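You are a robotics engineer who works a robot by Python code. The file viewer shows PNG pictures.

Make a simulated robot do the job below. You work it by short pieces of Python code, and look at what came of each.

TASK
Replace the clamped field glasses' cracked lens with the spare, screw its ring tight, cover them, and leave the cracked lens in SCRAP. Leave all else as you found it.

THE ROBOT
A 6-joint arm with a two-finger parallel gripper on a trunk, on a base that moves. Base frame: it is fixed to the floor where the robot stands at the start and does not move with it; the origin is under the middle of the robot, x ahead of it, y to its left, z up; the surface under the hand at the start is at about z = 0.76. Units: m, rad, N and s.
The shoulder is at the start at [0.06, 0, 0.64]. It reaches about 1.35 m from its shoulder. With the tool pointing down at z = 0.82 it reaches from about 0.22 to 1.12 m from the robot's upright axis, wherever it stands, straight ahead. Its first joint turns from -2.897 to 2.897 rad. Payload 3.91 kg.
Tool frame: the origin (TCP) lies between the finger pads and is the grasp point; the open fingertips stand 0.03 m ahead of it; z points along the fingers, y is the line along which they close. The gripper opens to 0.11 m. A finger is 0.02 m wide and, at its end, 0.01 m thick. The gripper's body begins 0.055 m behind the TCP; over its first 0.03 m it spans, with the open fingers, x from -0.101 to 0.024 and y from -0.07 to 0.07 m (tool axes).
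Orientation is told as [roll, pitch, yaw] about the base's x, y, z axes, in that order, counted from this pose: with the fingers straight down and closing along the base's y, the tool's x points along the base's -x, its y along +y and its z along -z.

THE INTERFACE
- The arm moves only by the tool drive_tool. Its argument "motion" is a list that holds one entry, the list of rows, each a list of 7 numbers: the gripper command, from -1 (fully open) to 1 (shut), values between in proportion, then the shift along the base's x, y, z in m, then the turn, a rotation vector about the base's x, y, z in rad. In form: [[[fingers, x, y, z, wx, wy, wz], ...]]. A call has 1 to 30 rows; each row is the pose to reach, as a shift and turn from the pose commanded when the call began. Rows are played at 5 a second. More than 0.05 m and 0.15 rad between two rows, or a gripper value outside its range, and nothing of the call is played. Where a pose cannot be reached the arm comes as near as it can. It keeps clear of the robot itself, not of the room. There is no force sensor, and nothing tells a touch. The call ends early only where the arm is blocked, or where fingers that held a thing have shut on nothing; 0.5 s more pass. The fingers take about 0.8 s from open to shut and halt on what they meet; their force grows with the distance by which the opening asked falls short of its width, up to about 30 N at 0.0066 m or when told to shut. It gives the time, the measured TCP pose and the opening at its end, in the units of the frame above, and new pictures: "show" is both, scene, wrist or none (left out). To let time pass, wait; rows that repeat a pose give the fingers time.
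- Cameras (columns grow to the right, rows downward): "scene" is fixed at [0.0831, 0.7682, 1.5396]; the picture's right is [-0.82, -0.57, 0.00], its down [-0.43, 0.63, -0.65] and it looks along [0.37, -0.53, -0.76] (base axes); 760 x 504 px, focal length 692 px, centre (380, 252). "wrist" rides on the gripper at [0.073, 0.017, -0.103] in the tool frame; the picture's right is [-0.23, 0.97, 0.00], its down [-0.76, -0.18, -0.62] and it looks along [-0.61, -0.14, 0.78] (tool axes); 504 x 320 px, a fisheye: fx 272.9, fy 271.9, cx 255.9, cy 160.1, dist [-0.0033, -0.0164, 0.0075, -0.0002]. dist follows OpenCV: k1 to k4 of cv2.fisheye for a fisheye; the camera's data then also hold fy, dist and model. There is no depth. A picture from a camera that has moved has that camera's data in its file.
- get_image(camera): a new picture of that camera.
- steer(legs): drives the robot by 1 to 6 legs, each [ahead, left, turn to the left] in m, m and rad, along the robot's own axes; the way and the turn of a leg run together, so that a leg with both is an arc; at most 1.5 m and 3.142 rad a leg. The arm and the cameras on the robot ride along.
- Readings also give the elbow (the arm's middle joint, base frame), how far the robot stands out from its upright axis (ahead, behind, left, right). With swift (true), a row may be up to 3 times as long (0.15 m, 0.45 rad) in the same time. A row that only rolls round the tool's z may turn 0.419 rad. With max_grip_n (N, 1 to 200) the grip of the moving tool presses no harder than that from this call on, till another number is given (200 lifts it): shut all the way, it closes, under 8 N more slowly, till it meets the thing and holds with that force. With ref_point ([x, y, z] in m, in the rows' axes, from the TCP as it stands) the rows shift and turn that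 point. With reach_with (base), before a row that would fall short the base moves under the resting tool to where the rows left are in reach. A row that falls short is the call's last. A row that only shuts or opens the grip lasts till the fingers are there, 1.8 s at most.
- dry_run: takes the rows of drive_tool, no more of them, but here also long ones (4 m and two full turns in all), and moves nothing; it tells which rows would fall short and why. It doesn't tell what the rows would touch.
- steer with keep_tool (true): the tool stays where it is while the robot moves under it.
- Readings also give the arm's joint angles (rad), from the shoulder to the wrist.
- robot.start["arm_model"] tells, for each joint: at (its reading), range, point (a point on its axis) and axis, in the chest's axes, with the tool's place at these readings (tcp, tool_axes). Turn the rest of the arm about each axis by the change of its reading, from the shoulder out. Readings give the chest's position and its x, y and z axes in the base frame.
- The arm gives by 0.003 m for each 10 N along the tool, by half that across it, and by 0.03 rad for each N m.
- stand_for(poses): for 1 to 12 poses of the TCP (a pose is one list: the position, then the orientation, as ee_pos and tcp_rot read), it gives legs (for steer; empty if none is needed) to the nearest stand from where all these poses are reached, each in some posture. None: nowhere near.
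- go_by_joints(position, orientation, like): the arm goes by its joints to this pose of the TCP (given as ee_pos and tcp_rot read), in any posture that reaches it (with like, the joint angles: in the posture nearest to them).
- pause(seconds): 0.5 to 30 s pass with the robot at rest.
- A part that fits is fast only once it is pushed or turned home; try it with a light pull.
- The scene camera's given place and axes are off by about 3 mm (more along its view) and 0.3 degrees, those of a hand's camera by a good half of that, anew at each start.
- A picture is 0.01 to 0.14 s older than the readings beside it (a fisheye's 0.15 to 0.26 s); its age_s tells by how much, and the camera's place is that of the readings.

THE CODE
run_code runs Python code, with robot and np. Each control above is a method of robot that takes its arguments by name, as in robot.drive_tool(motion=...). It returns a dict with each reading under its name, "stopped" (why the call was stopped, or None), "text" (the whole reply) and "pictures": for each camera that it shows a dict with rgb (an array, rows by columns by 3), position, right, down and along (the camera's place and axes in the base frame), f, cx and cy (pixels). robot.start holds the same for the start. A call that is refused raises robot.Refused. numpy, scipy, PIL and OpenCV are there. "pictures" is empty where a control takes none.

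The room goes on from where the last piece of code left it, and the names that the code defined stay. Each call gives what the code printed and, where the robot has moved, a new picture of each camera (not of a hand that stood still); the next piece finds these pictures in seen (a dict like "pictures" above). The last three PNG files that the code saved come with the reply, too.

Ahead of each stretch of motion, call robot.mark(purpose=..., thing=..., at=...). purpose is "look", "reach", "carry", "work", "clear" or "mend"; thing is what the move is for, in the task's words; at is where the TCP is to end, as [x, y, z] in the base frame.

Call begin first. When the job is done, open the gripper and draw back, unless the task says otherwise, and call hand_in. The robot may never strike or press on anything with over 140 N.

Request:
begin()

```text
The code runs in /workdir/runs/start0.
time_s: 0.0
ee_pos: [0.3909, 0.4477, 1.0998]
tcp_rot: [-0.001, 0.003, 0.0]
finger_gap: 0.1099
joint angles: [-0.935, -0.061, 0.0, 1.585, 0.0, 1.618, 0.935]
elbow: [0.0658, 0.0053, 1.2331]
robot x, y, heading: [0.0005, 0.0037, -0.003]
stands out: [0.51, 0.305, 0.517, 0.305]
chest position: [0.0604, 0.0015, 0.6388]
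chest axes: [[1.0, 0.0, -0.002], [0.0, 1.0, -0.0014], [0.002, 0.0014, 1.0]]
at 0 s; pictures: scene, wrist
```

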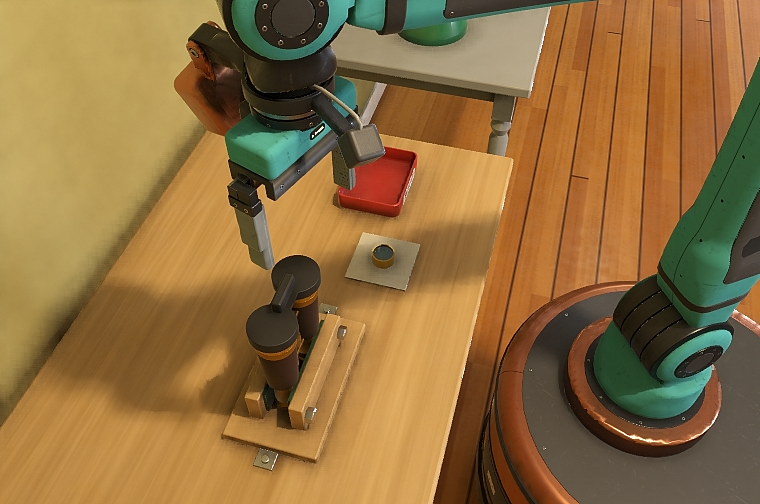

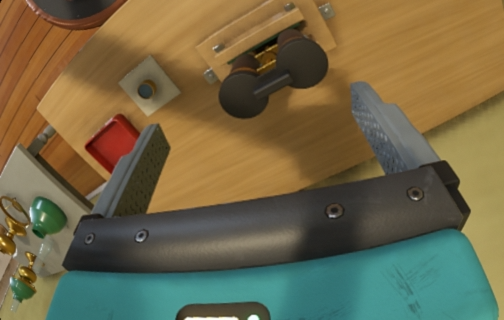

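```python
import cv2, json
from PIL import Image
print({k:(v if k not in('pictures','text') else None) for k,v in robot.start.items()})
P0=robot.start['pictures']
for c in P0:
    print(c,{k:v for k,v in P0[c].items() if k!='rgb'})
def crop(p,box,s,name):
    im=Image.fromarray(np.asarray(p['rgb'] if isinstance(p,dict) else p).astype(np.uint8)).crop(box)
    im=im.resize((int(im.width*s),int(im.height*s)),Image.BICUBIC); im.save(name)
crop(P0['scene'],(200,230,400,490),4.5,'a.png')
crop(P0['scene'],(310,130,450,310),6,'b.png')
crop(P0['wrist'],(70,0,350,190),4.5,'c.png')
```

```text
{'stopped': None, 'text': None, 'time_s': 0.0, 'ee_pos': [0.3909, 0.4477, 1.0998], 'tcp_rot': [-0.001, 0.003, 0.0], 'finger_gap': 0.1099, 'joint angles': [-0.935, -0.061, 0.0, 1.585, 0.0, 1.618, 0.935], 'elbow': [0.0658, 0.0053, 1.2331], 'robot x, y, heading': [0.0005, 0.0037, -0.003], 'stands out': [0.51, 0.305, 0.517, 0.305], 'chest position': [0.0604, 0.0015, 0.6388], 'chest axes': [[1.0, 0.0, -0.002], [0.0, 1.0, -0.0014], [0.002, 0.0014, 1.0]], 'pictures': None, 'arm_model': {'at': [-0.9348, -0.06196, 0.0, 1.58458, -0.00052, 1.61809, 0.93462], 'range': [[-2.86234, 2.86234], [-1.46608, 2.05949], [0.0, 0.0], [0.03491, 2.56563], [-2.86234, 2.86234], [-2.00713, 2.00713], [-3.00197, 3.00197]], 'point': [[-0.001, -0.0007, -0.1494], [-0.0013, -0.0009, 0.0006], [-0.0082, -0.01, 0.1781], [0.0031, 0.0059, 0.5952], [0.1056, 0.1447, 0.6502], [0.3263, 0.4437, 0.669], [0.3265, 0.4438, 0.599]], 'axis': [[0.002, 0.0014, -1.0], [-0.8045, 0.594, -0.0008], [0.0, 0.0, 0.0], [-0.8045, 0.594, -0.0008], [0.5932, 0.8035, 0.0505], [-0.8045, 0.594, -0.0014], [0.003, 0.0018, -1.0]], 'slides': [False, False, False, False, False, False, False], 'tcp': [0.327, 0.444, 0.464], 'tool_axes': [[-1.0, -0.0001, -0.003], [-0.0001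, 1.0, 0.0018], [0.003, 0.0018, -1.0]]}}
scene {'position': array([0.0831, 0.7682, 1.5396]), 'right': array([-0.8237, -0.567 ,  0.    ]), 'down': array([-0.4315,  0.6268, -0.6488]), 'along': array([ 0.3679, -0.5344, -0.7609]), 'f': 692.4, 'cx': 380.0, 'cy': 252.0, 'age_s': 0.016}
wrist {'position': array([0.3202, 0.4646, 1.205 ]), 'right': array([ 0.2263,  0.9741, -0.0012]), 'down': array([ 0.7625, -0.1764,  0.6223]), 'along': array([ 0.606 , -0.1417, -0.7827]), 'f': 272.9, 'cx': 255.9, 'cy': 160.1, 'fy': 271.9, 'dist': array([-0.0033, -0.0164,  0.0075, -0.0002]), 'model': 'fisheye', 'age_s': 0.207}
at 0 s; pictures: a.png, b.png, c.png
```

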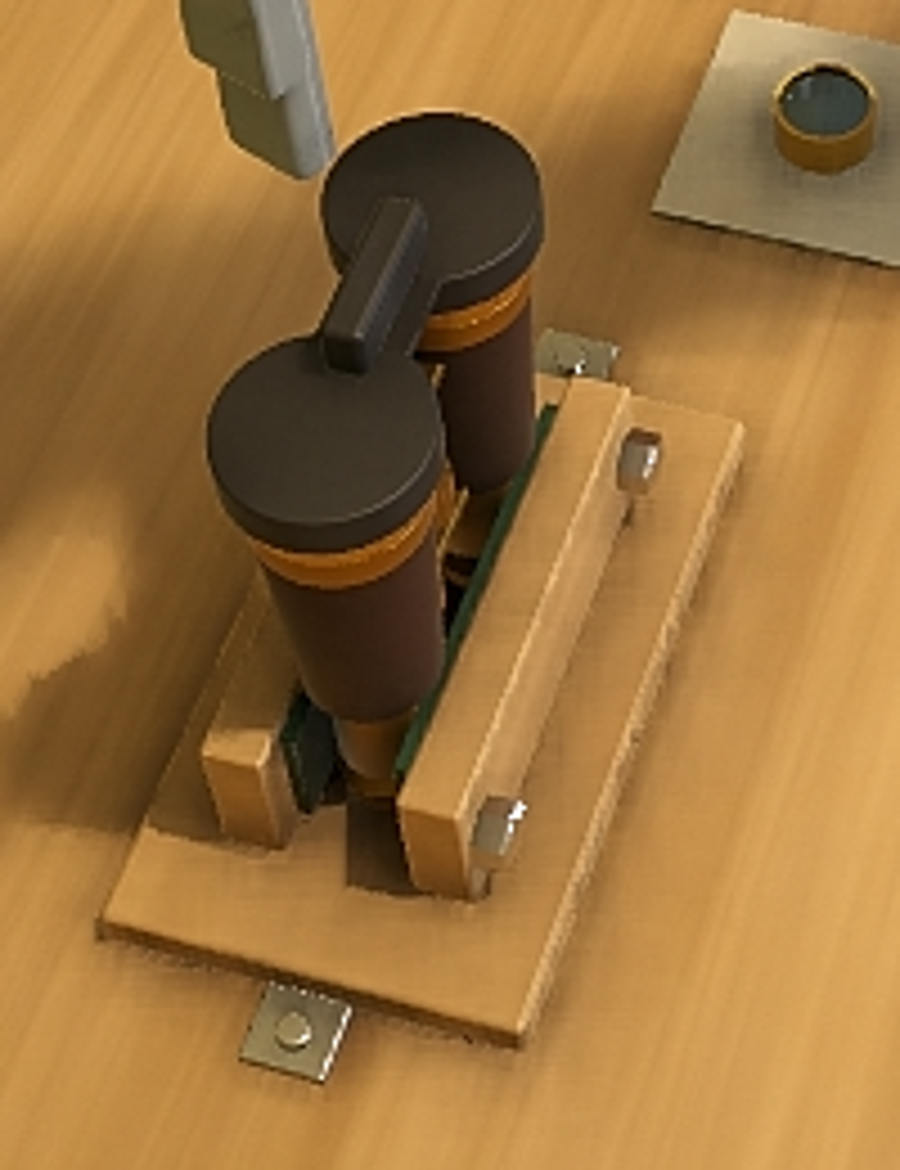

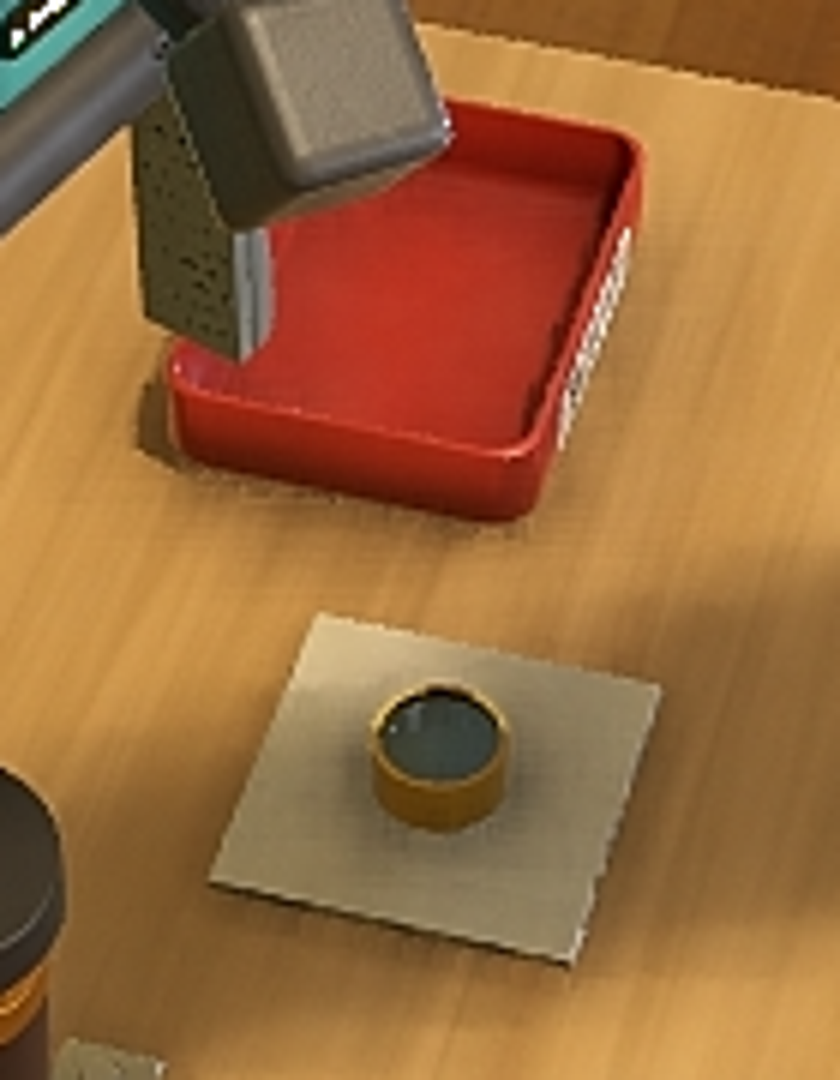

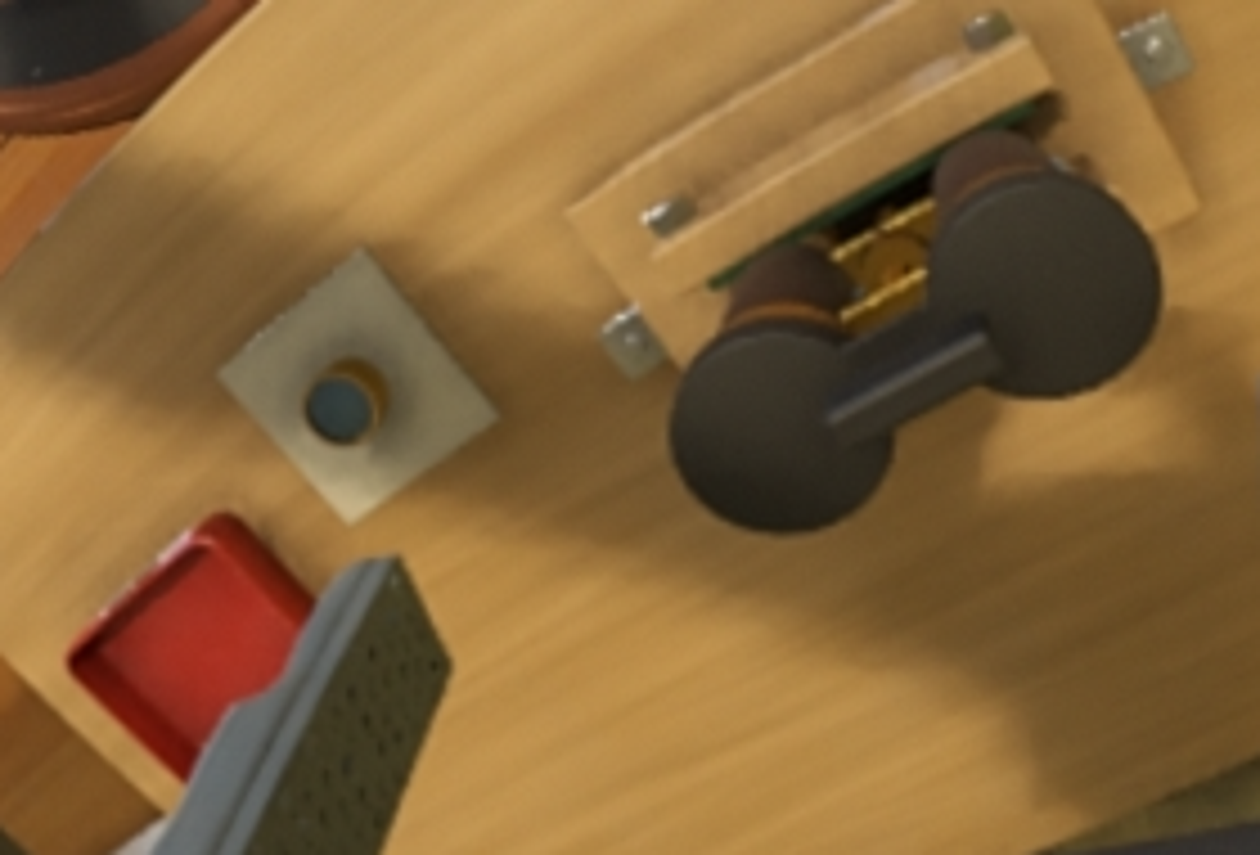

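```python
from scipy.spatial.transform import Rotation as Rot
from scipy.optimize import least_squares
np.set_printoptions(precision=4,suppress=True,linewidth=150)
def camR(p):
    M=np.stack([p['right'],p['down'],p['along']],1).astype(float)
    u,_,vt=np.linalg.svd(M); return u@vt
def proj(p,X):
    X=np.atleast_2d(np.asarray(X,float)); c=(X-np.asarray(p['position']))@camR(p)
    if p.get('model')=='fisheye':
        r=np.hypot(c[:,0],c[:,1]); th=np.arctan2(r,c[:,2]); k=p['dist']
        td=th*(1+k[0]*th**2+k[1]*th**4+k[2]*th**6+k[3]*th**8); s=td/np.maximum(r,1e-12)
        return np.stack([p['f']*c[:,0]*s+p['cx'],p['fy']*c[:,1]*s+p['cy']],1)
    return np.stack([p['f']*c[:,0]/c[:,2]+p['cx'],p['f']*c[:,1]/c[:,2]+p['cy']],1)
def ray(p,uv):
    u,v=uv
    if p.get('model')=='fisheye':
        x=(u-p['cx'])/p['f']; y=(v-p['cy'])/p['fy']; td=np.hypot(x,y); th=td; k=p['dist']
        for i in range(30): th=td/(1+k[0]*th**2+k[1]*th**4+k[2]*th**6+k[3]*th**8)
        d=np.array([np.sin(th)*x/max(td,1e-12),np.sin(th)*y/max(td,1e-12),np.cos(th)])
    else:
        d=np.array([(u-p['cx'])/p['f'],(v-p['cy'])/p['f'],1.]); d/=np.linalg.norm(d)
    return np.asarray(p['position'],float),camR(p)@d
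def onz(p,uv,z):
    o,d=ray(p,uv); return o+d*(z-o[2])/d[2]
def tri(obs):
    A=np.zeros((3,3));b=np.zeros(3)
    for p,uv in obs:
        o,d=ray(p,uv); M=np.eye(3)-np.outer(d,d); A+=M; b+=M@o
    X=np.linalg.solve(A,b)
    return X,[ (proj(p,X)[0]-np.array(uv)).round(1).tolist() for p,uv in obs]
S0,W0=P0['scene'],P0['wrist']
# continuous coords: pixel i covers [i,i+1)
A=lambda x,y:(200+x/4.5,230+y/4.5)
B=lambda x,y:(310+x/6,130+y/6)
C=lambda x,y:(70+x/4.5,y/4.5)
for n,a,c in [('cloth1',B(209,881),C(499,417)),('cloth2',B(575,962),C(361,248)),('cloth3',B(662,686),C(218,374)),('cloth4',B(321,613),C(351,524)),
  ('lens',B(440,735),C(341,408)),('bolt1',A(293,1028),C(1154,46)),('cap near',A(324,430),C(1045,286)),('cap far',A(431,199),C(782,430)),
  ('base corner',A(741,424),C(567,212)),('base corner2',A(100,917),C(1199,206))]:
    print(n,*tri([(S0,a),(W0,c)]))
```

```text
cloth1 [0.4849 0.2798 0.7448] [[-1.7, -0.1], [-1.0, -0.8]]
cloth2 [0.3984 0.2476 0.7404] [[-1.3, 0.5], [-1.0, -0.3]]
cloth3 [0.4321 0.1532 0.7304] [[-0.8, 0.6], [-0.7, 0.0]]
cloth4 [0.5182 0.1871 0.7362] [[-2.0, 0.2], [-1.3, -0.7]]
lens [0.4562 0.2212 0.761 ] [[-1.4, 0.4], [-1.1, -0.4]]
bolt1 [0.3908 0.5619 0.7613] [[-0.9, -0.2], [-0.4, -0.6]]
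cap near [0.4152 0.4906 0.9317] [[-1.7, -0.7], [-0.9, -1.6]]
cap far [0.4384 0.4222 0.9319] [[-1.6, -0.7], [-0.9, -1.6]]
base corner [0.4061 0.34   0.7596] [[-1.7, 0.1], [-1.1, -0.8]]
base corner2 [0.4521 0.5688 0.7667] [[-1.4, -0.6], [-0.5, -0.9]]
at 0 s; pictures: none, as the robot has not moved
```

```python
for z in (0.755,0.765):
    for n,a,c in [('bolt1',A(293,1028),C(1154,46)),('bolt2',A(570,356),C(632,342)),('c1',B(209,881),C(499,417)),('c2',B(575,962),C(361,248)),('c3',B(662,686),C(218,374)),('c4',B(321,613),C(351,524))]:
        print(z,n,onz(S0,a,z),onz(W0,c,z))
for z in (0.91,0.92,0.93,0.94):
    print(z,onz(S0,A(324,430),z),onz(S0,A(431,199),z),onz(W0,C(1045,286),z),onz(W0,C(782,430),z))
crop(S0,(235,245,335,375),9,'a.png')
crop(S0,(215,120,395,280),6,'b.png')
crop(W0,(0,0,504,320),2.5,'c.png')
```

```text
0.755 bolt1 [0.3921 0.5598 0.755 ] [0.3928 0.5638 0.755 ]
0.755 bolt2 [0.4643 0.3453 0.755 ] [0.4668 0.3483 0.755 ]
0.755 c1 [0.4775 0.2848 0.755 ] [0.4833 0.2851 0.755 ]
0.755 c2 [0.3916 0.2553 0.755 ] [0.3971 0.2561 0.755 ]
0.755 c3 [0.4211 0.1703 0.755 ] [0.4268 0.1709 0.755 ]
0.755 c4 [0.5057 0.1987 0.755 ] [0.5126 0.2001 0.755 ]
0.765 bolt1 [0.3882 0.5625 0.765 ] [0.3912 0.5616 0.765 ]
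0.765 bolt2 [0.4595 0.3506 0.765 ] [0.4635 0.3509 0.765 ]
0.765 c1 [0.4725 0.291  0.765 ] [0.4797 0.2891 0.765 ]
0.765 c2 [0.3876 0.2619 0.765 ] [0.3954 0.2607 0.765 ]
0.765 c3 [0.4168 0.1779 0.765 ] [0.4244 0.1774 0.765 ]
0.765 c4 [0.5003 0.2059 0.765 ] [0.5083 0.206  0.765 ]
0.91 [0.4249 0.4804 0.91  ] [0.4489 0.4095 0.91  ] [0.4249 0.4933 0.91  ] [0.4501 0.4194 0.91  ]
0.92 [0.4195 0.4849 0.92  ] [0.4431 0.4152 0.92  ] [0.4213 0.4924 0.92  ] [0.4457 0.4209 0.92  ]
0.93 [0.4141 0.4895 0.93  ] [0.4373 0.4209 0.93  ] [0.4178 0.4914 0.93  ] [0.4413 0.4224 0.93  ]
0.94 [0.4086 0.4941 0.94  ] [0.4315 0.4266 0.94  ] [0.4142 0.4904 0.94  ] [0.4369 0.424  0.94  ]
at 0 s; pictures: a.png, b.png, c.png
```

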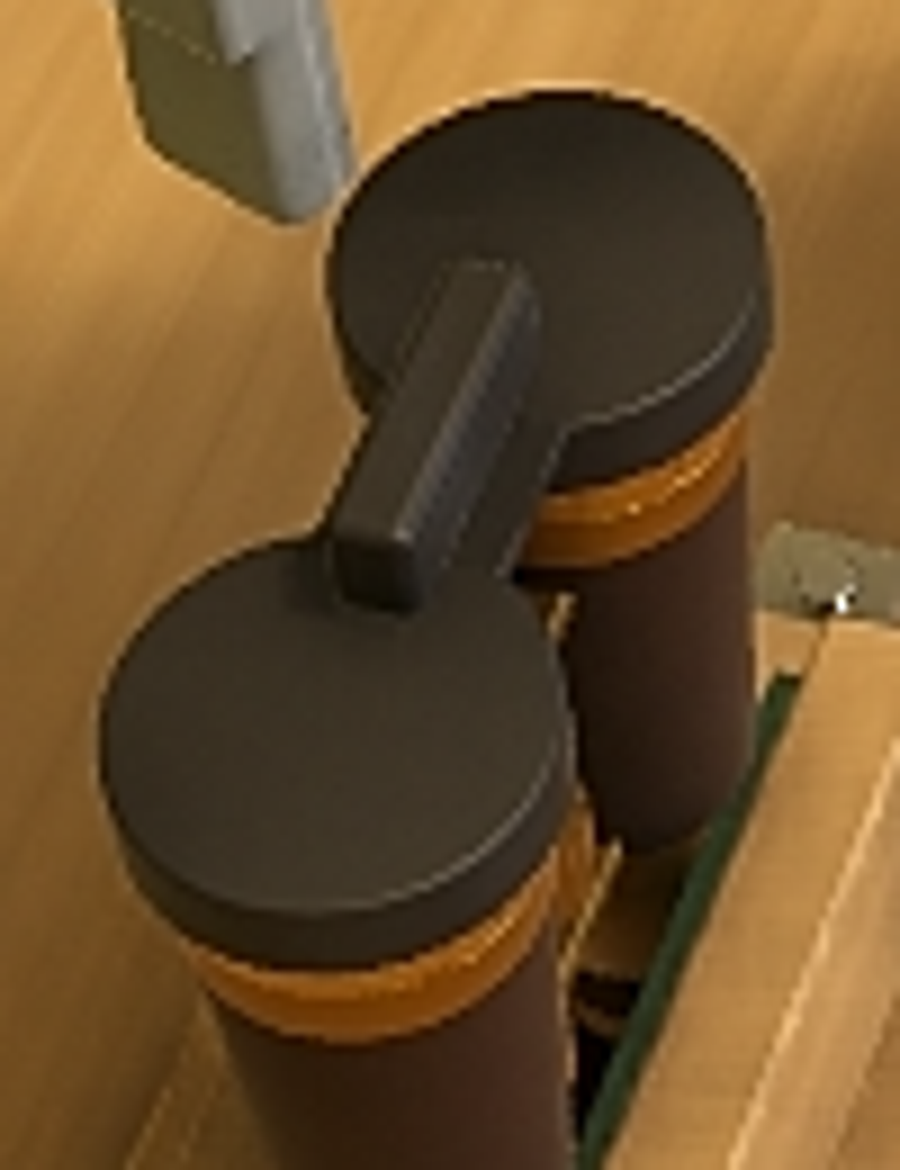

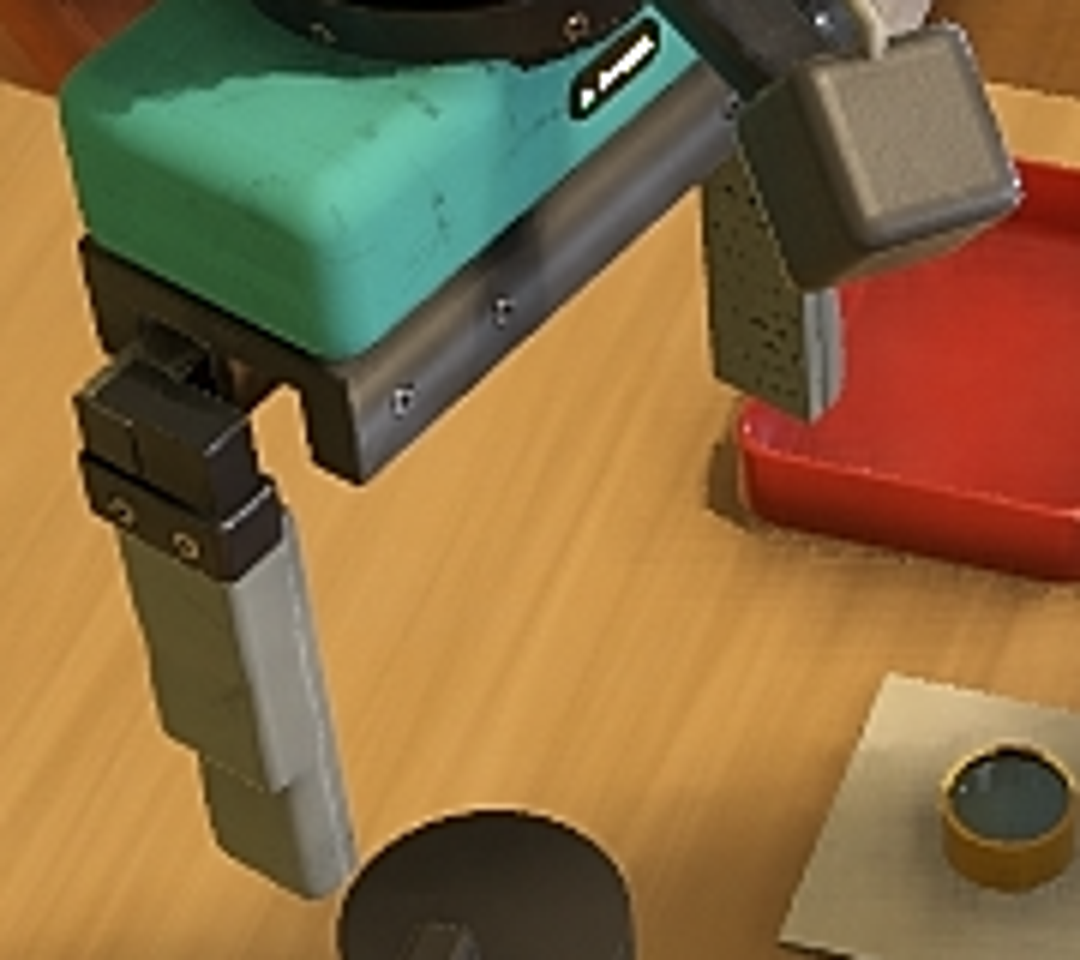

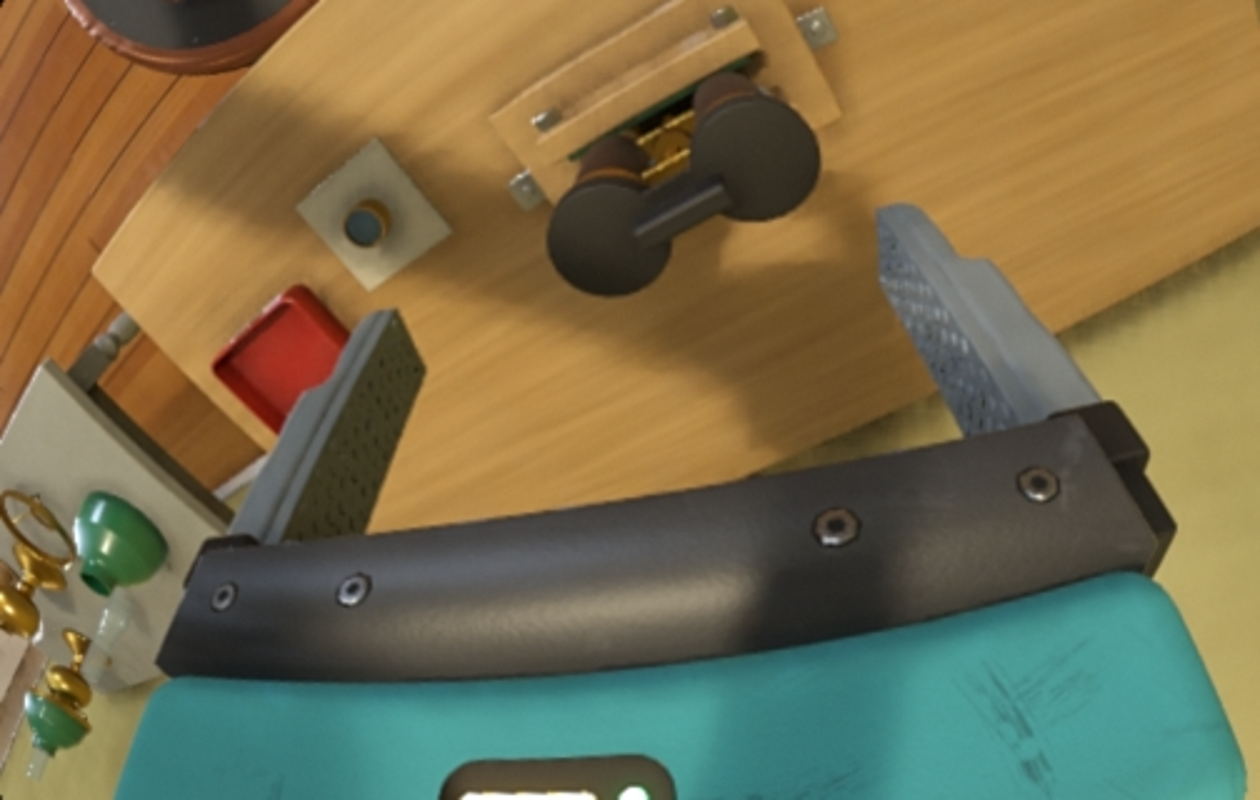

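```python
R0=np.diag([-1.,1,-1])
cmd={'p':np.array(robot.start['ee_pos'],float),'R':Rot.identity(),'gap':0.11}
LOG=[('start',robot.start)]
def G(gap): return float(np.clip(1-2*gap/0.11,-1,1))
def RZ(deg): return Rot.from_euler('z',deg,degrees=True)
def mkrows(poses):
    return [[G(g)]+list(map(float,np.asarray(p)-cmd['p']))+list(map(float,(R*cmd['R'].inv()).as_rotvec())) for p,R,g in poses]
def play(poses,tag='',show='both',**kw):
    r=robot.drive_tool(motion=[mkrows(poses)],show=show,**kw)
    p,R,g=poses[-1]; cmd.update(p=np.array(p,float),R=R,gap=g)
    r['cmd']=dict(cmd); LOG.append((tag,r))
    print(len(LOG)-1,tag,'n',len(poses),'t',r['time_s'],'pos',r['ee_pos'],'err mm',((np.array(r['ee_pos'])-cmd['p'])*1000).round(1),'rot deg',np.degrees(r['tcp_rot']).round(2),'gap',r['finger_gap'],'j7',r['joint angles'][-1],'STOP' if r['stopped'] else '',r['stopped'] or '')
    if r['stopped']: print(r['text'])
    return r
def seg(a,p=None,R=None,g=None,v=0.035,w=0.13,n=None,ease=True):
    p0,Ra,g0=a
    p=np.array(p0 if p is None else p,float); R=Ra if R is None else R; g=g0 if g is None else g
    rv=(R*Ra.inv()).as_rotvec()
    if n is None: n=int(max(1,np.ceil(np.linalg.norm(p-p0)/v),np.ceil(np.linalg.norm(rv)/w)))+(1 if ease else 0)
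    if ease and n>=3:
        wts=np.ones(n); wts[0]=wts[-1]=0.5; s=np.cumsum(wts)/wts.sum()
    else: s=np.arange(1,n+1)/n
    return [(p0+(p-p0)*t,Rot.from_rotvec(rv*t)*Ra,g0+(g-g0)*t) for t in s]
def cur(): return (cmd['p'].copy(),cmd['R'],cmd['gap'])
def path(*segs):
    out=[];a=cur()
    for s in segs:
        out+=seg(a,**s); a=out[-1]
    return out
YAW=-71.2
robot.mark(purpose='reach',thing='cover of the field glasses',at=[0.429,0.457,0.966])
r=play(path(dict(p=[0.429,0.457,1.005],R=RZ(YAW),g=0.045)),'above cover')
W1=r['pictures']['wrist'];S1=r['pictures']['scene']
crop(W1,(100,0,400,260),4,'a.png');crop(S1,(200,180,400,420),5,'b.png')
```

```text
1 above cover n 11 t 3.6 pos [0.4291, 0.4548, 1.0065] err mm [ 0.1 -2.2  1.5] rot deg [ -0.34   0.06 -70.93] gap 0.0452 j7 2.129
at 4 s; pictures: scene, wrist, a.png, b.png
```

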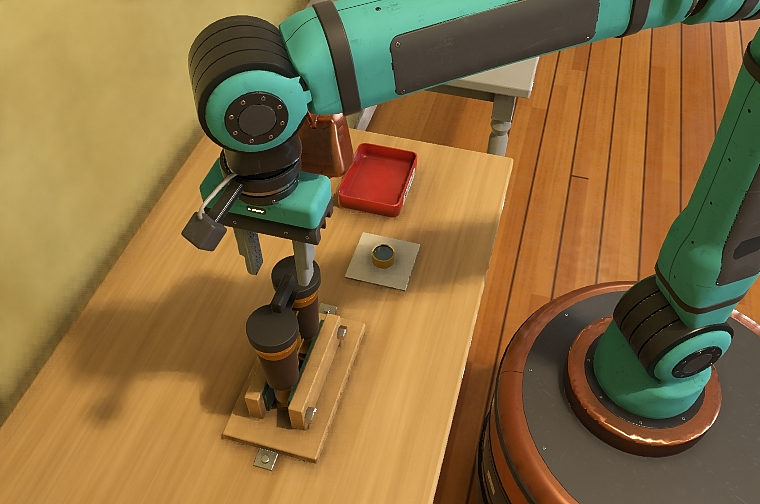

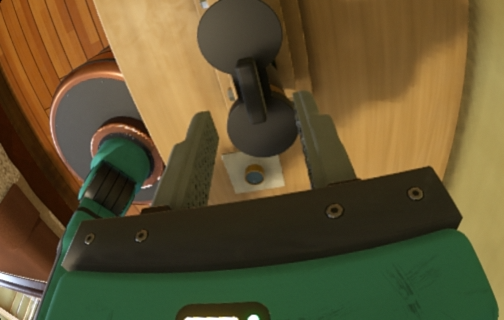

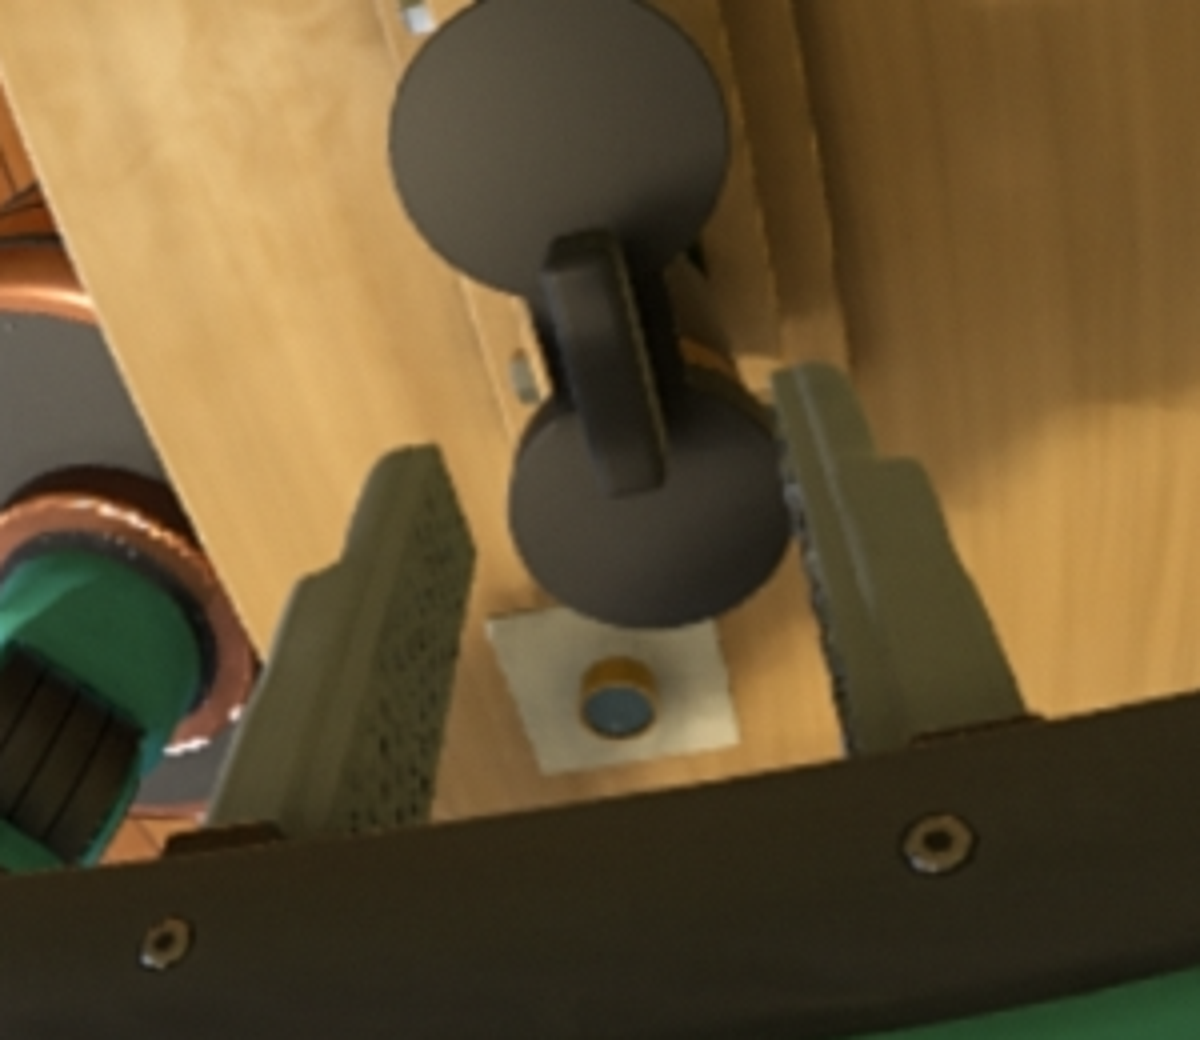

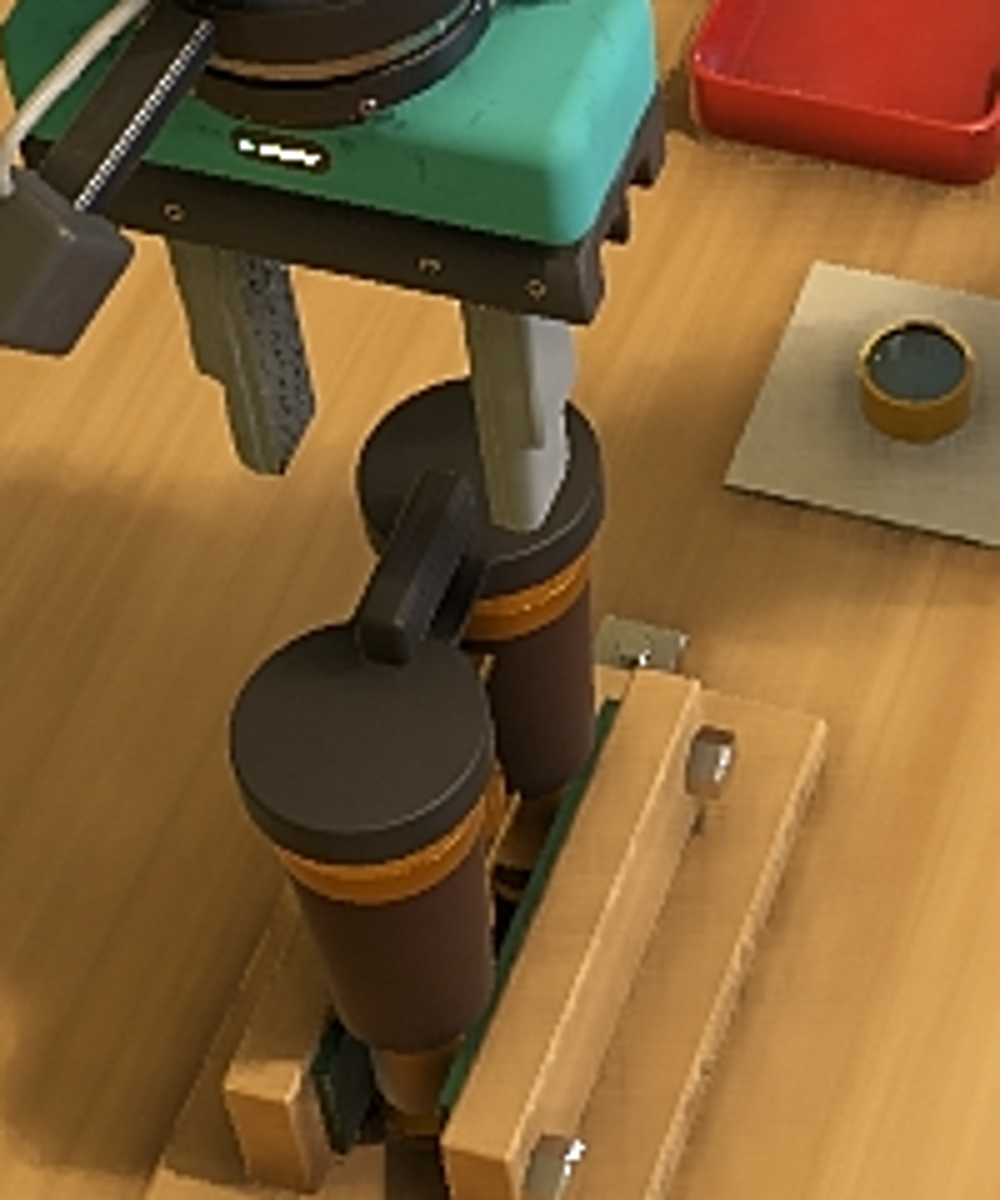

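```python
from scipy.ndimage import map_coordinates, gaussian_filter
from PIL import ImageDraw
def circ(c,r,angs):
    a=np.radians(angs); return np.stack([c[0]+r*np.cos(a),c[1]+r*np.sin(a),np.full(len(a),c[2])],1)
def snap(p,uv,nrm,w=3,sig=0.6,chan=None):
    im=np.asarray(p['rgb']).astype(float); 
    ims=[gaussian_filter(im[...,k],sig) for k in range(3)] if chan is None else [gaussian_filter(im@np.array(chan,float),sig)]
    ts=np.arange(-w,w+0.01,0.1); out=[]
    for q,n in zip(uv,nrm):
        pts=q[None]+ts[:,None]*n[None]-0.5
        def smp(pp): return np.stack([map_coordinates(i,[pp[:,1],pp[:,0]],order=1,mode='nearest') for i in ims],1)
        d=smp(pts+0.6*n)-smp(pts-0.6*n)
        g=np.linalg.norm(d,axis=1) if chan is None else d[:,0]
        g=gaussian_filter(g,2,mode='nearest'); k=np.argmax(g)
        x=q+ts[k]*n
        if 0<k<len(ts)-1 and 1<x[0]<im.shape[1]-1 and 1<x[1]<im.shape[0]-1: out.append(x)
    return np.array(out).reshape(-1,2)
def edges(p,c,r,angs,w=3,**kw):
    angs=np.asarray(angs,float)
    uv=proj(p,circ(c,r,angs)); t=proj(p,circ(c,r,angs+1))-uv; n=np.stack([t[:,1],-t[:,0]],1); n/=np.linalg.norm(n,axis=1)[:,None]
    o=proj(p,circ(c,r*1.05,angs))-uv; n*=np.sign((n*o).sum(1))[:,None]
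    return snap(p,uv,n,w,**kw)
def overlay(p,box,s,name,curves=(),pts=(),gain=1.0):
    a=np.asarray(p['rgb']).astype(float)
    if gain!=1: a=255*(a/255)**(1/gain)
    im=Image.fromarray(a.astype(np.uint8)).crop(box); im=im.resize((int(im.width*s),int(im.height*s)),Image.BICUBIC); d=ImageDraw.Draw(im)
    cols=['lime','red','cyan','magenta','white','blue','yellow']
    for i,X in enumerate(curves):
        uv=(proj(p,X)-box[:2])*s
        for q in uv: d.ellipse([q[0]-1.3,q[1]-1.3,q[0]+1.3,q[1]+1.3],fill=cols[i%7])
    for i,U in enumerate(pts):
        for q in (np.asarray(U).reshape(-1,2)-box[:2])*s: d.ellipse([q[0]-2,q[1]-2,q[0]+2,q[1]+2],outline=cols[(i+1)%7])
    if name: im.save(name)
    return im
def side(ims,name):
    o=Image.new('RGB',(sum(i.width for i in ims),max(i.height for i in ims)));x=0
    for i in ims: o.paste(i,(x,0)); x+=i.width
    o.save(name)
D=lambda x,y:(100+x/4,y/4)
print(tri([(W0,C(1045,286)),(W1,D(560,143))]),tri([(W0,C(782,430)),(W1,D(652,512))]))
print(tri([(W0,C(361,248)),(W1,D(486,621))]),tri([(W0,C(218,374)),(W1,D(541,774))]),tri([(W0,C(351,524)),(W1,D(739,743))]),tri([(W0,C(341,408)),(W1,D(618,711))]))
al=np.arange(0,360,5)
cn=[0.417,0.491,0.932];cf=[0.4405,0.4226,0.932]
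obs={'n':[(W0,edges(W0,cn,0.0285,np.arange(-30,130,5))),(W1,edges(W1,cn,0.0285,np.r_[np.arange(-20,70,5),np.arange(140,250,5)],w=6))],
     'f':[(W0,edges(W0,cf,0.0285,np.arange(-130,50,5))),(W1,edges(W1,cf,0.0285,np.arange(-150,10,5),w=6))]}
def cres(p,E,c,r):
    X=np.array([onz(p,e,c[2]) for e in E]); a=np.degrees(np.arctan2(X[:,1]-c[1],X[:,0]-c[0]))
    uv=proj(p,circ(c,r,a)); t=proj(p,circ(c,r,a+0.5))-uv; n=np.stack([t[:,1],-t[:,0]],1); n/=np.linalg.norm(n,axis=1)[:,None]
    return ((E-uv)*n).sum(1)
def f(x): return np.concatenate([cres(p,E,[x[0],x[1],x[4]],x[5]) for p,E in obs['n']]+[cres(p,E,[x[2],x[3],x[4]],x[5]) for p,E in obs['f']])
s=least_squares(f,[*cn[:2],*cf[:2],0.932,0.0285],loss='soft_l1',f_scale=0.5,x_scale=0.001);x=s.x;print(x,np.std(s.fun))
cs=[circ([x[0],x[1],x[4]],x[5],al),circ([x[2],x[3],x[4]],x[5],al)]
side([overlay(W0,(205,20,340,130),5,None,cs,[obs['n'][0][1],obs['f'][0][1]]),overlay(W1,(180,0,320,170),5,None,cs,[obs['n'][1][1],obs['f'][1][1]])],'a.png')
def toolR(r): return Rot.from_euler('xyz',r['tcp_rot']).as_matrix()@R0
def T(r,X): return np.asarray(r['ee_pos'])+np.atleast_2d(X)@toolR(r).T
def fing(r):
    g=r['finger_gap']/2; o=[]
    for sy in(-1,1):
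        o+=[[x,sy*g,0.03] for x in np.linspace(-.01,.01,9)]+[[sx*.01,sy*g,z] for sx in(-1,1) for z in np.linspace(0,0.03,7)]
    return T(r,o)
side([overlay(S1,(225,210,335,370),6,None,cs+[fing(r)]),overlay(S0,(230,150,370,280),6,None,[fing(robot.start)])],'b.png')
side([overlay(W1,(160,70,350,200),4,None,[fing(r)]),overlay(W0,(120,60,420,200),4,None,[fing(robot.start)])],'c.png')
```

```text
(array([0.4152, 0.4906, 0.9374]), [[-0.0, 0.1], [-0.1, -0.1]]) (array([0.4375, 0.4238, 0.9386]), [[0.0, -0.1], [0.1, 0.1]])
(array([0.394 , 0.2637, 0.7706]), [[0.1, -0.3], [0.2, 0.2]]) (array([0.4208, 0.1859, 0.7767]), [[0.2, -0.5], [0.4, 0.4]]) (array([0.5037, 0.212 , 0.7746]), [[0.1, -0.3], [0.2, 0.2]]) (array([0.4489, 0.2382, 0.7887]), [[0.0, -0.1], [0.1, 0.1]])
[0.4154 0.4906 0.4378 0.4242 0.9405 0.0269] 0.7795060153825318
at 4 s; pictures: a.png, b.png, c.png
```

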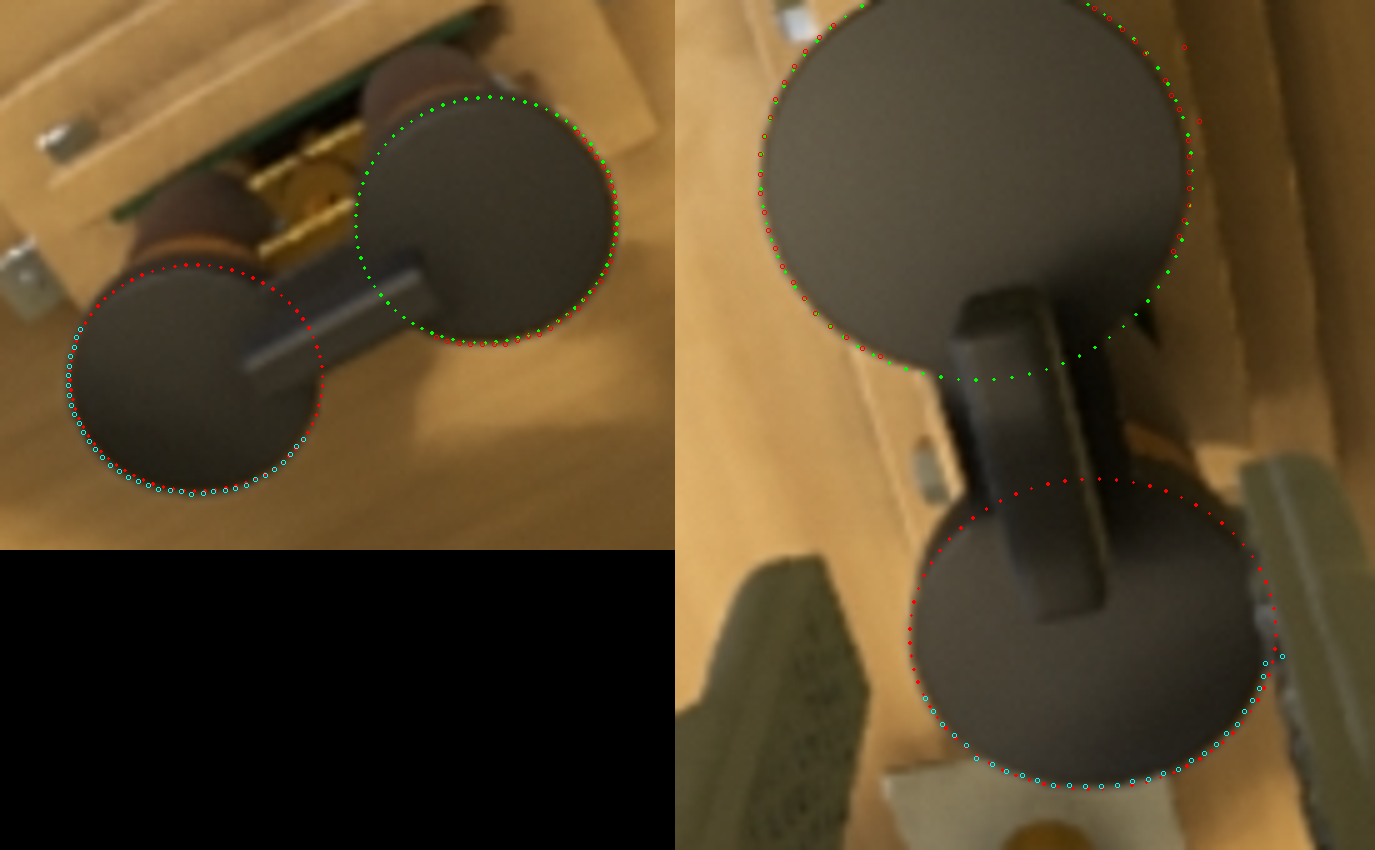

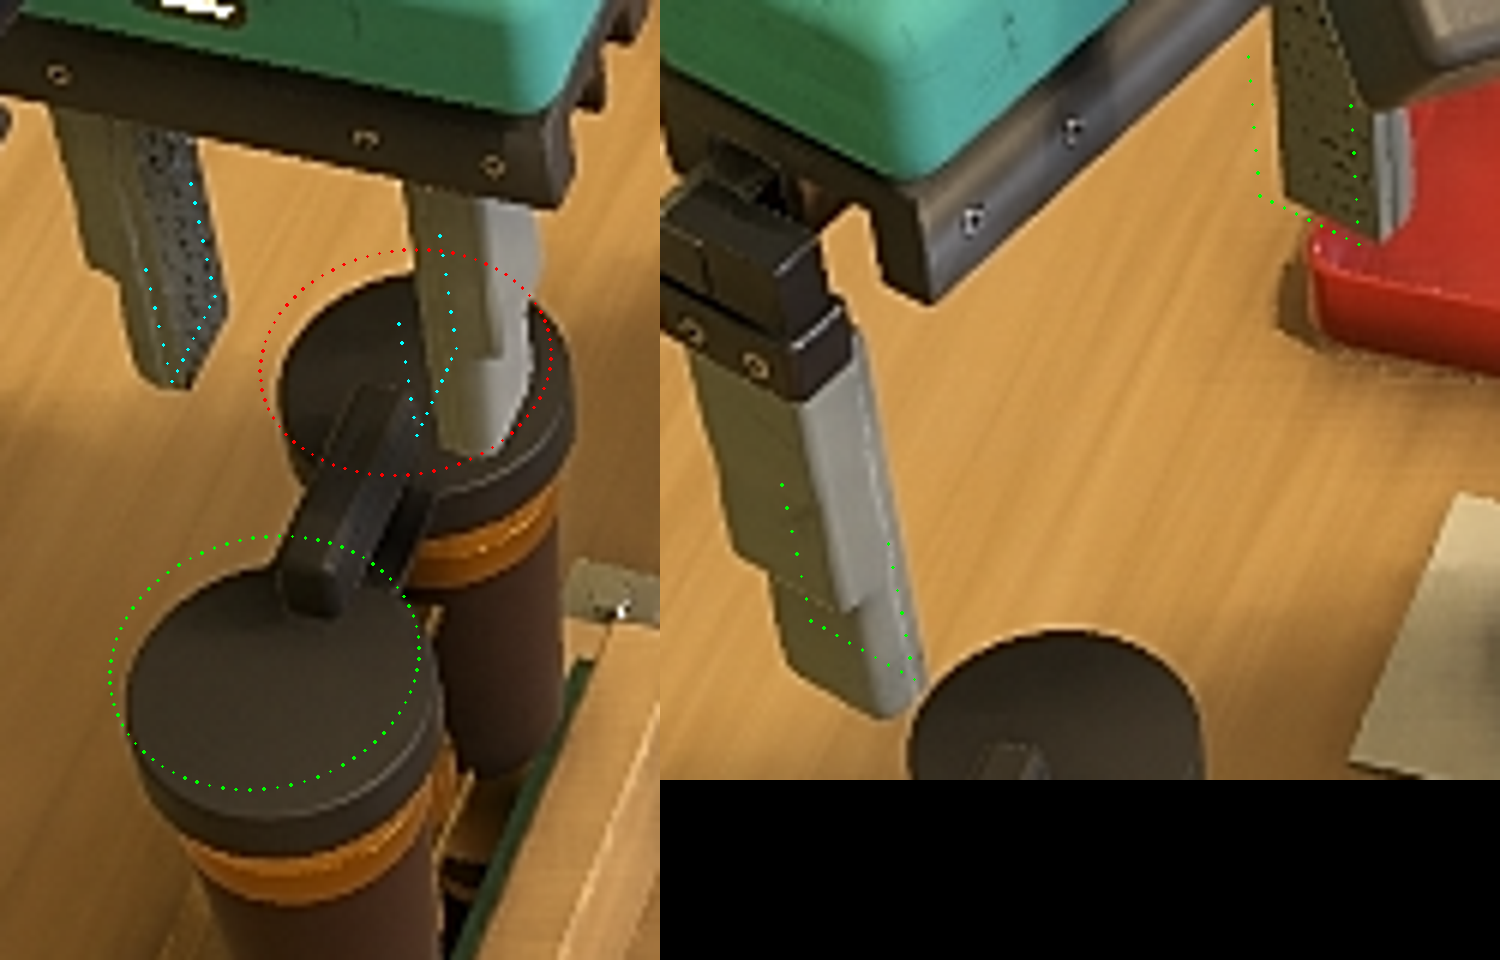

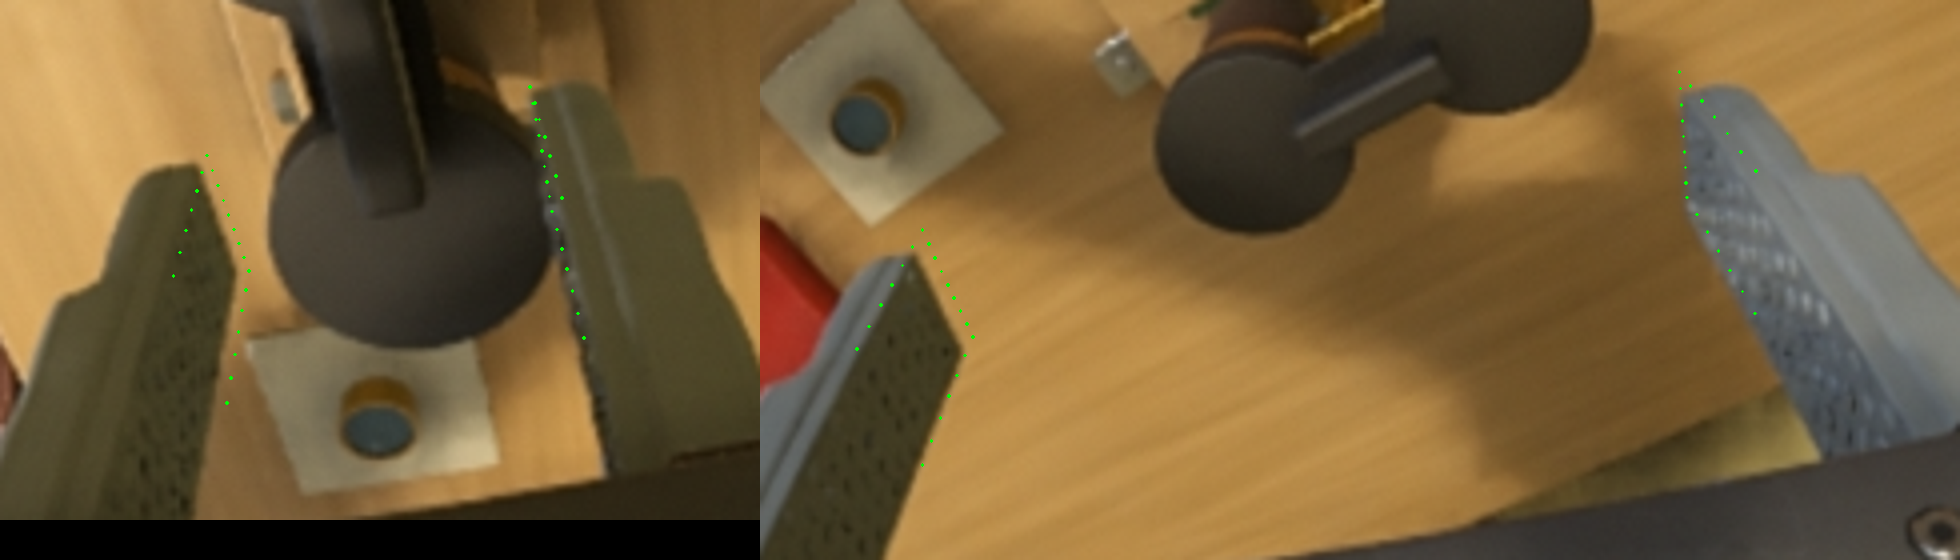

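```python
def camtool(r):
    p=r['pictures']['wrist']; Rt=toolR(r)
    return (np.asarray(p['position'])-r['ee_pos'])@Rt, Rt.T@camR(p)
for t,rr in LOG: print(t,*camtool(rr))
g=robot.get_image(camera='wrist'); print(g['text']); print({k:v for k,v in g['pictures']['wrist'].items() if k!='rgb'})
print({k:v for k,v in W1.items() if k!='rgb'})
print({k:v for k,v in seen['wrist'].items() if k!='rgb'})
print(r['text'])
print(robot.start['text'])
d=robot.dry_run(motion=[[[0,0,0,0,0,0,0]]]);print(d['text'])
```

```text
start [ 0.071   0.0168 -0.105 ] [[-0.2263 -0.7607 -0.6084]
 [ 0.9741 -0.177  -0.1409]
 [-0.0005 -0.6245  0.781 ]]
above cover [ 0.0725  0.0167 -0.1037] [[-0.2276 -0.7619 -0.6064]
 [ 0.9738 -0.18   -0.1392]
 [-0.0031 -0.6222  0.7829]]
taken
{'position': array([0.4218, 0.5289, 1.1102]), 'right': array([ 0.9947,  0.103 , -0.003 ]), 'down': array([ 0.0825, -0.7783,  0.6225]), 'along': array([ 0.0619, -0.6194, -0.7826]), 'f': 272.9, 'cx': 255.9, 'cy': 160.1, 'fy': 271.9, 'dist': array([-0.0033, -0.0164,  0.0075, -0.0002]), 'model': 'fisheye', 'age_s': 0.219}
{'position': array([0.4218, 0.5289, 1.1102]), 'right': array([ 0.9947,  0.103 , -0.003 ]), 'down': array([ 0.0825, -0.7783,  0.6225]), 'along': array([ 0.0619, -0.6194, -0.7826]), 'f': 272.9, 'cx': 255.9, 'cy': 160.1, 'fy': 271.9, 'dist': array([-0.0033, -0.0164,  0.0075, -0.0002]), 'model': 'fisheye', 'age_s': 0.219}
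{'position': array([0.4218, 0.5289, 1.1102]), 'right': array([ 0.9947,  0.103 , -0.003 ]), 'down': array([ 0.0825, -0.7783,  0.6225]), 'along': array([ 0.0619, -0.6194, -0.7826]), 'f': 272.9, 'cx': 255.9, 'cy': 160.1, 'fy': 271.9, 'dist': array([-0.0033, -0.0164,  0.0075, -0.0002]), 'model': 'fisheye', 'age_s': 0.219}
time_s: 3.6
ee_pos: [0.4291, 0.4548, 1.0065]
tcp_rot: [-0.006, 0.001, -1.238]
finger_gap: 0.0452
joint angles: [-0.89, -0.021, 0.0, 1.712, 0.003, 1.449, 2.129]
elbow: [0.0805, 0.0251, 1.2331]
joints allow a turn about the tool's z of: [0.873, -5.061]
robot x, y, heading: [0.0005, 0.0037, -0.003]
stands out: [0.491, 0.305, 0.555, 0.305]
chest position: [0.0605, 0.0016, 0.6387]
chest axes: [[1.0, 0.0, -0.0021], [0.0, 1.0, -0.0015], [0.0021, 0.0015, 1.0]]
time_s: 0.0
ee_pos: [0.3909, 0.4477, 1.0998]
tcp_rot: [-0.001, 0.003, 0.0]
finger_gap: 0.1099
joint angles: [-0.935, -0.061, 0.0, 1.585, 0.0, 1.618, 0.935]
elbow: [0.0658, 0.0053, 1.2331]
robot x, y, heading: [0.0005, 0.0037, -0.003]
stands out: [0.51, 0.305, 0.517, 0.305]
chest position: [0.0604, 0.0015, 0.6388]
chest axes: [[1.0, 0.0, -0.002], [0.0, 1.0, -0.0014], [0.002, 0.0014, 1.0]]
every row is in reach
at 4 s; pictures: scene, wrist
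```

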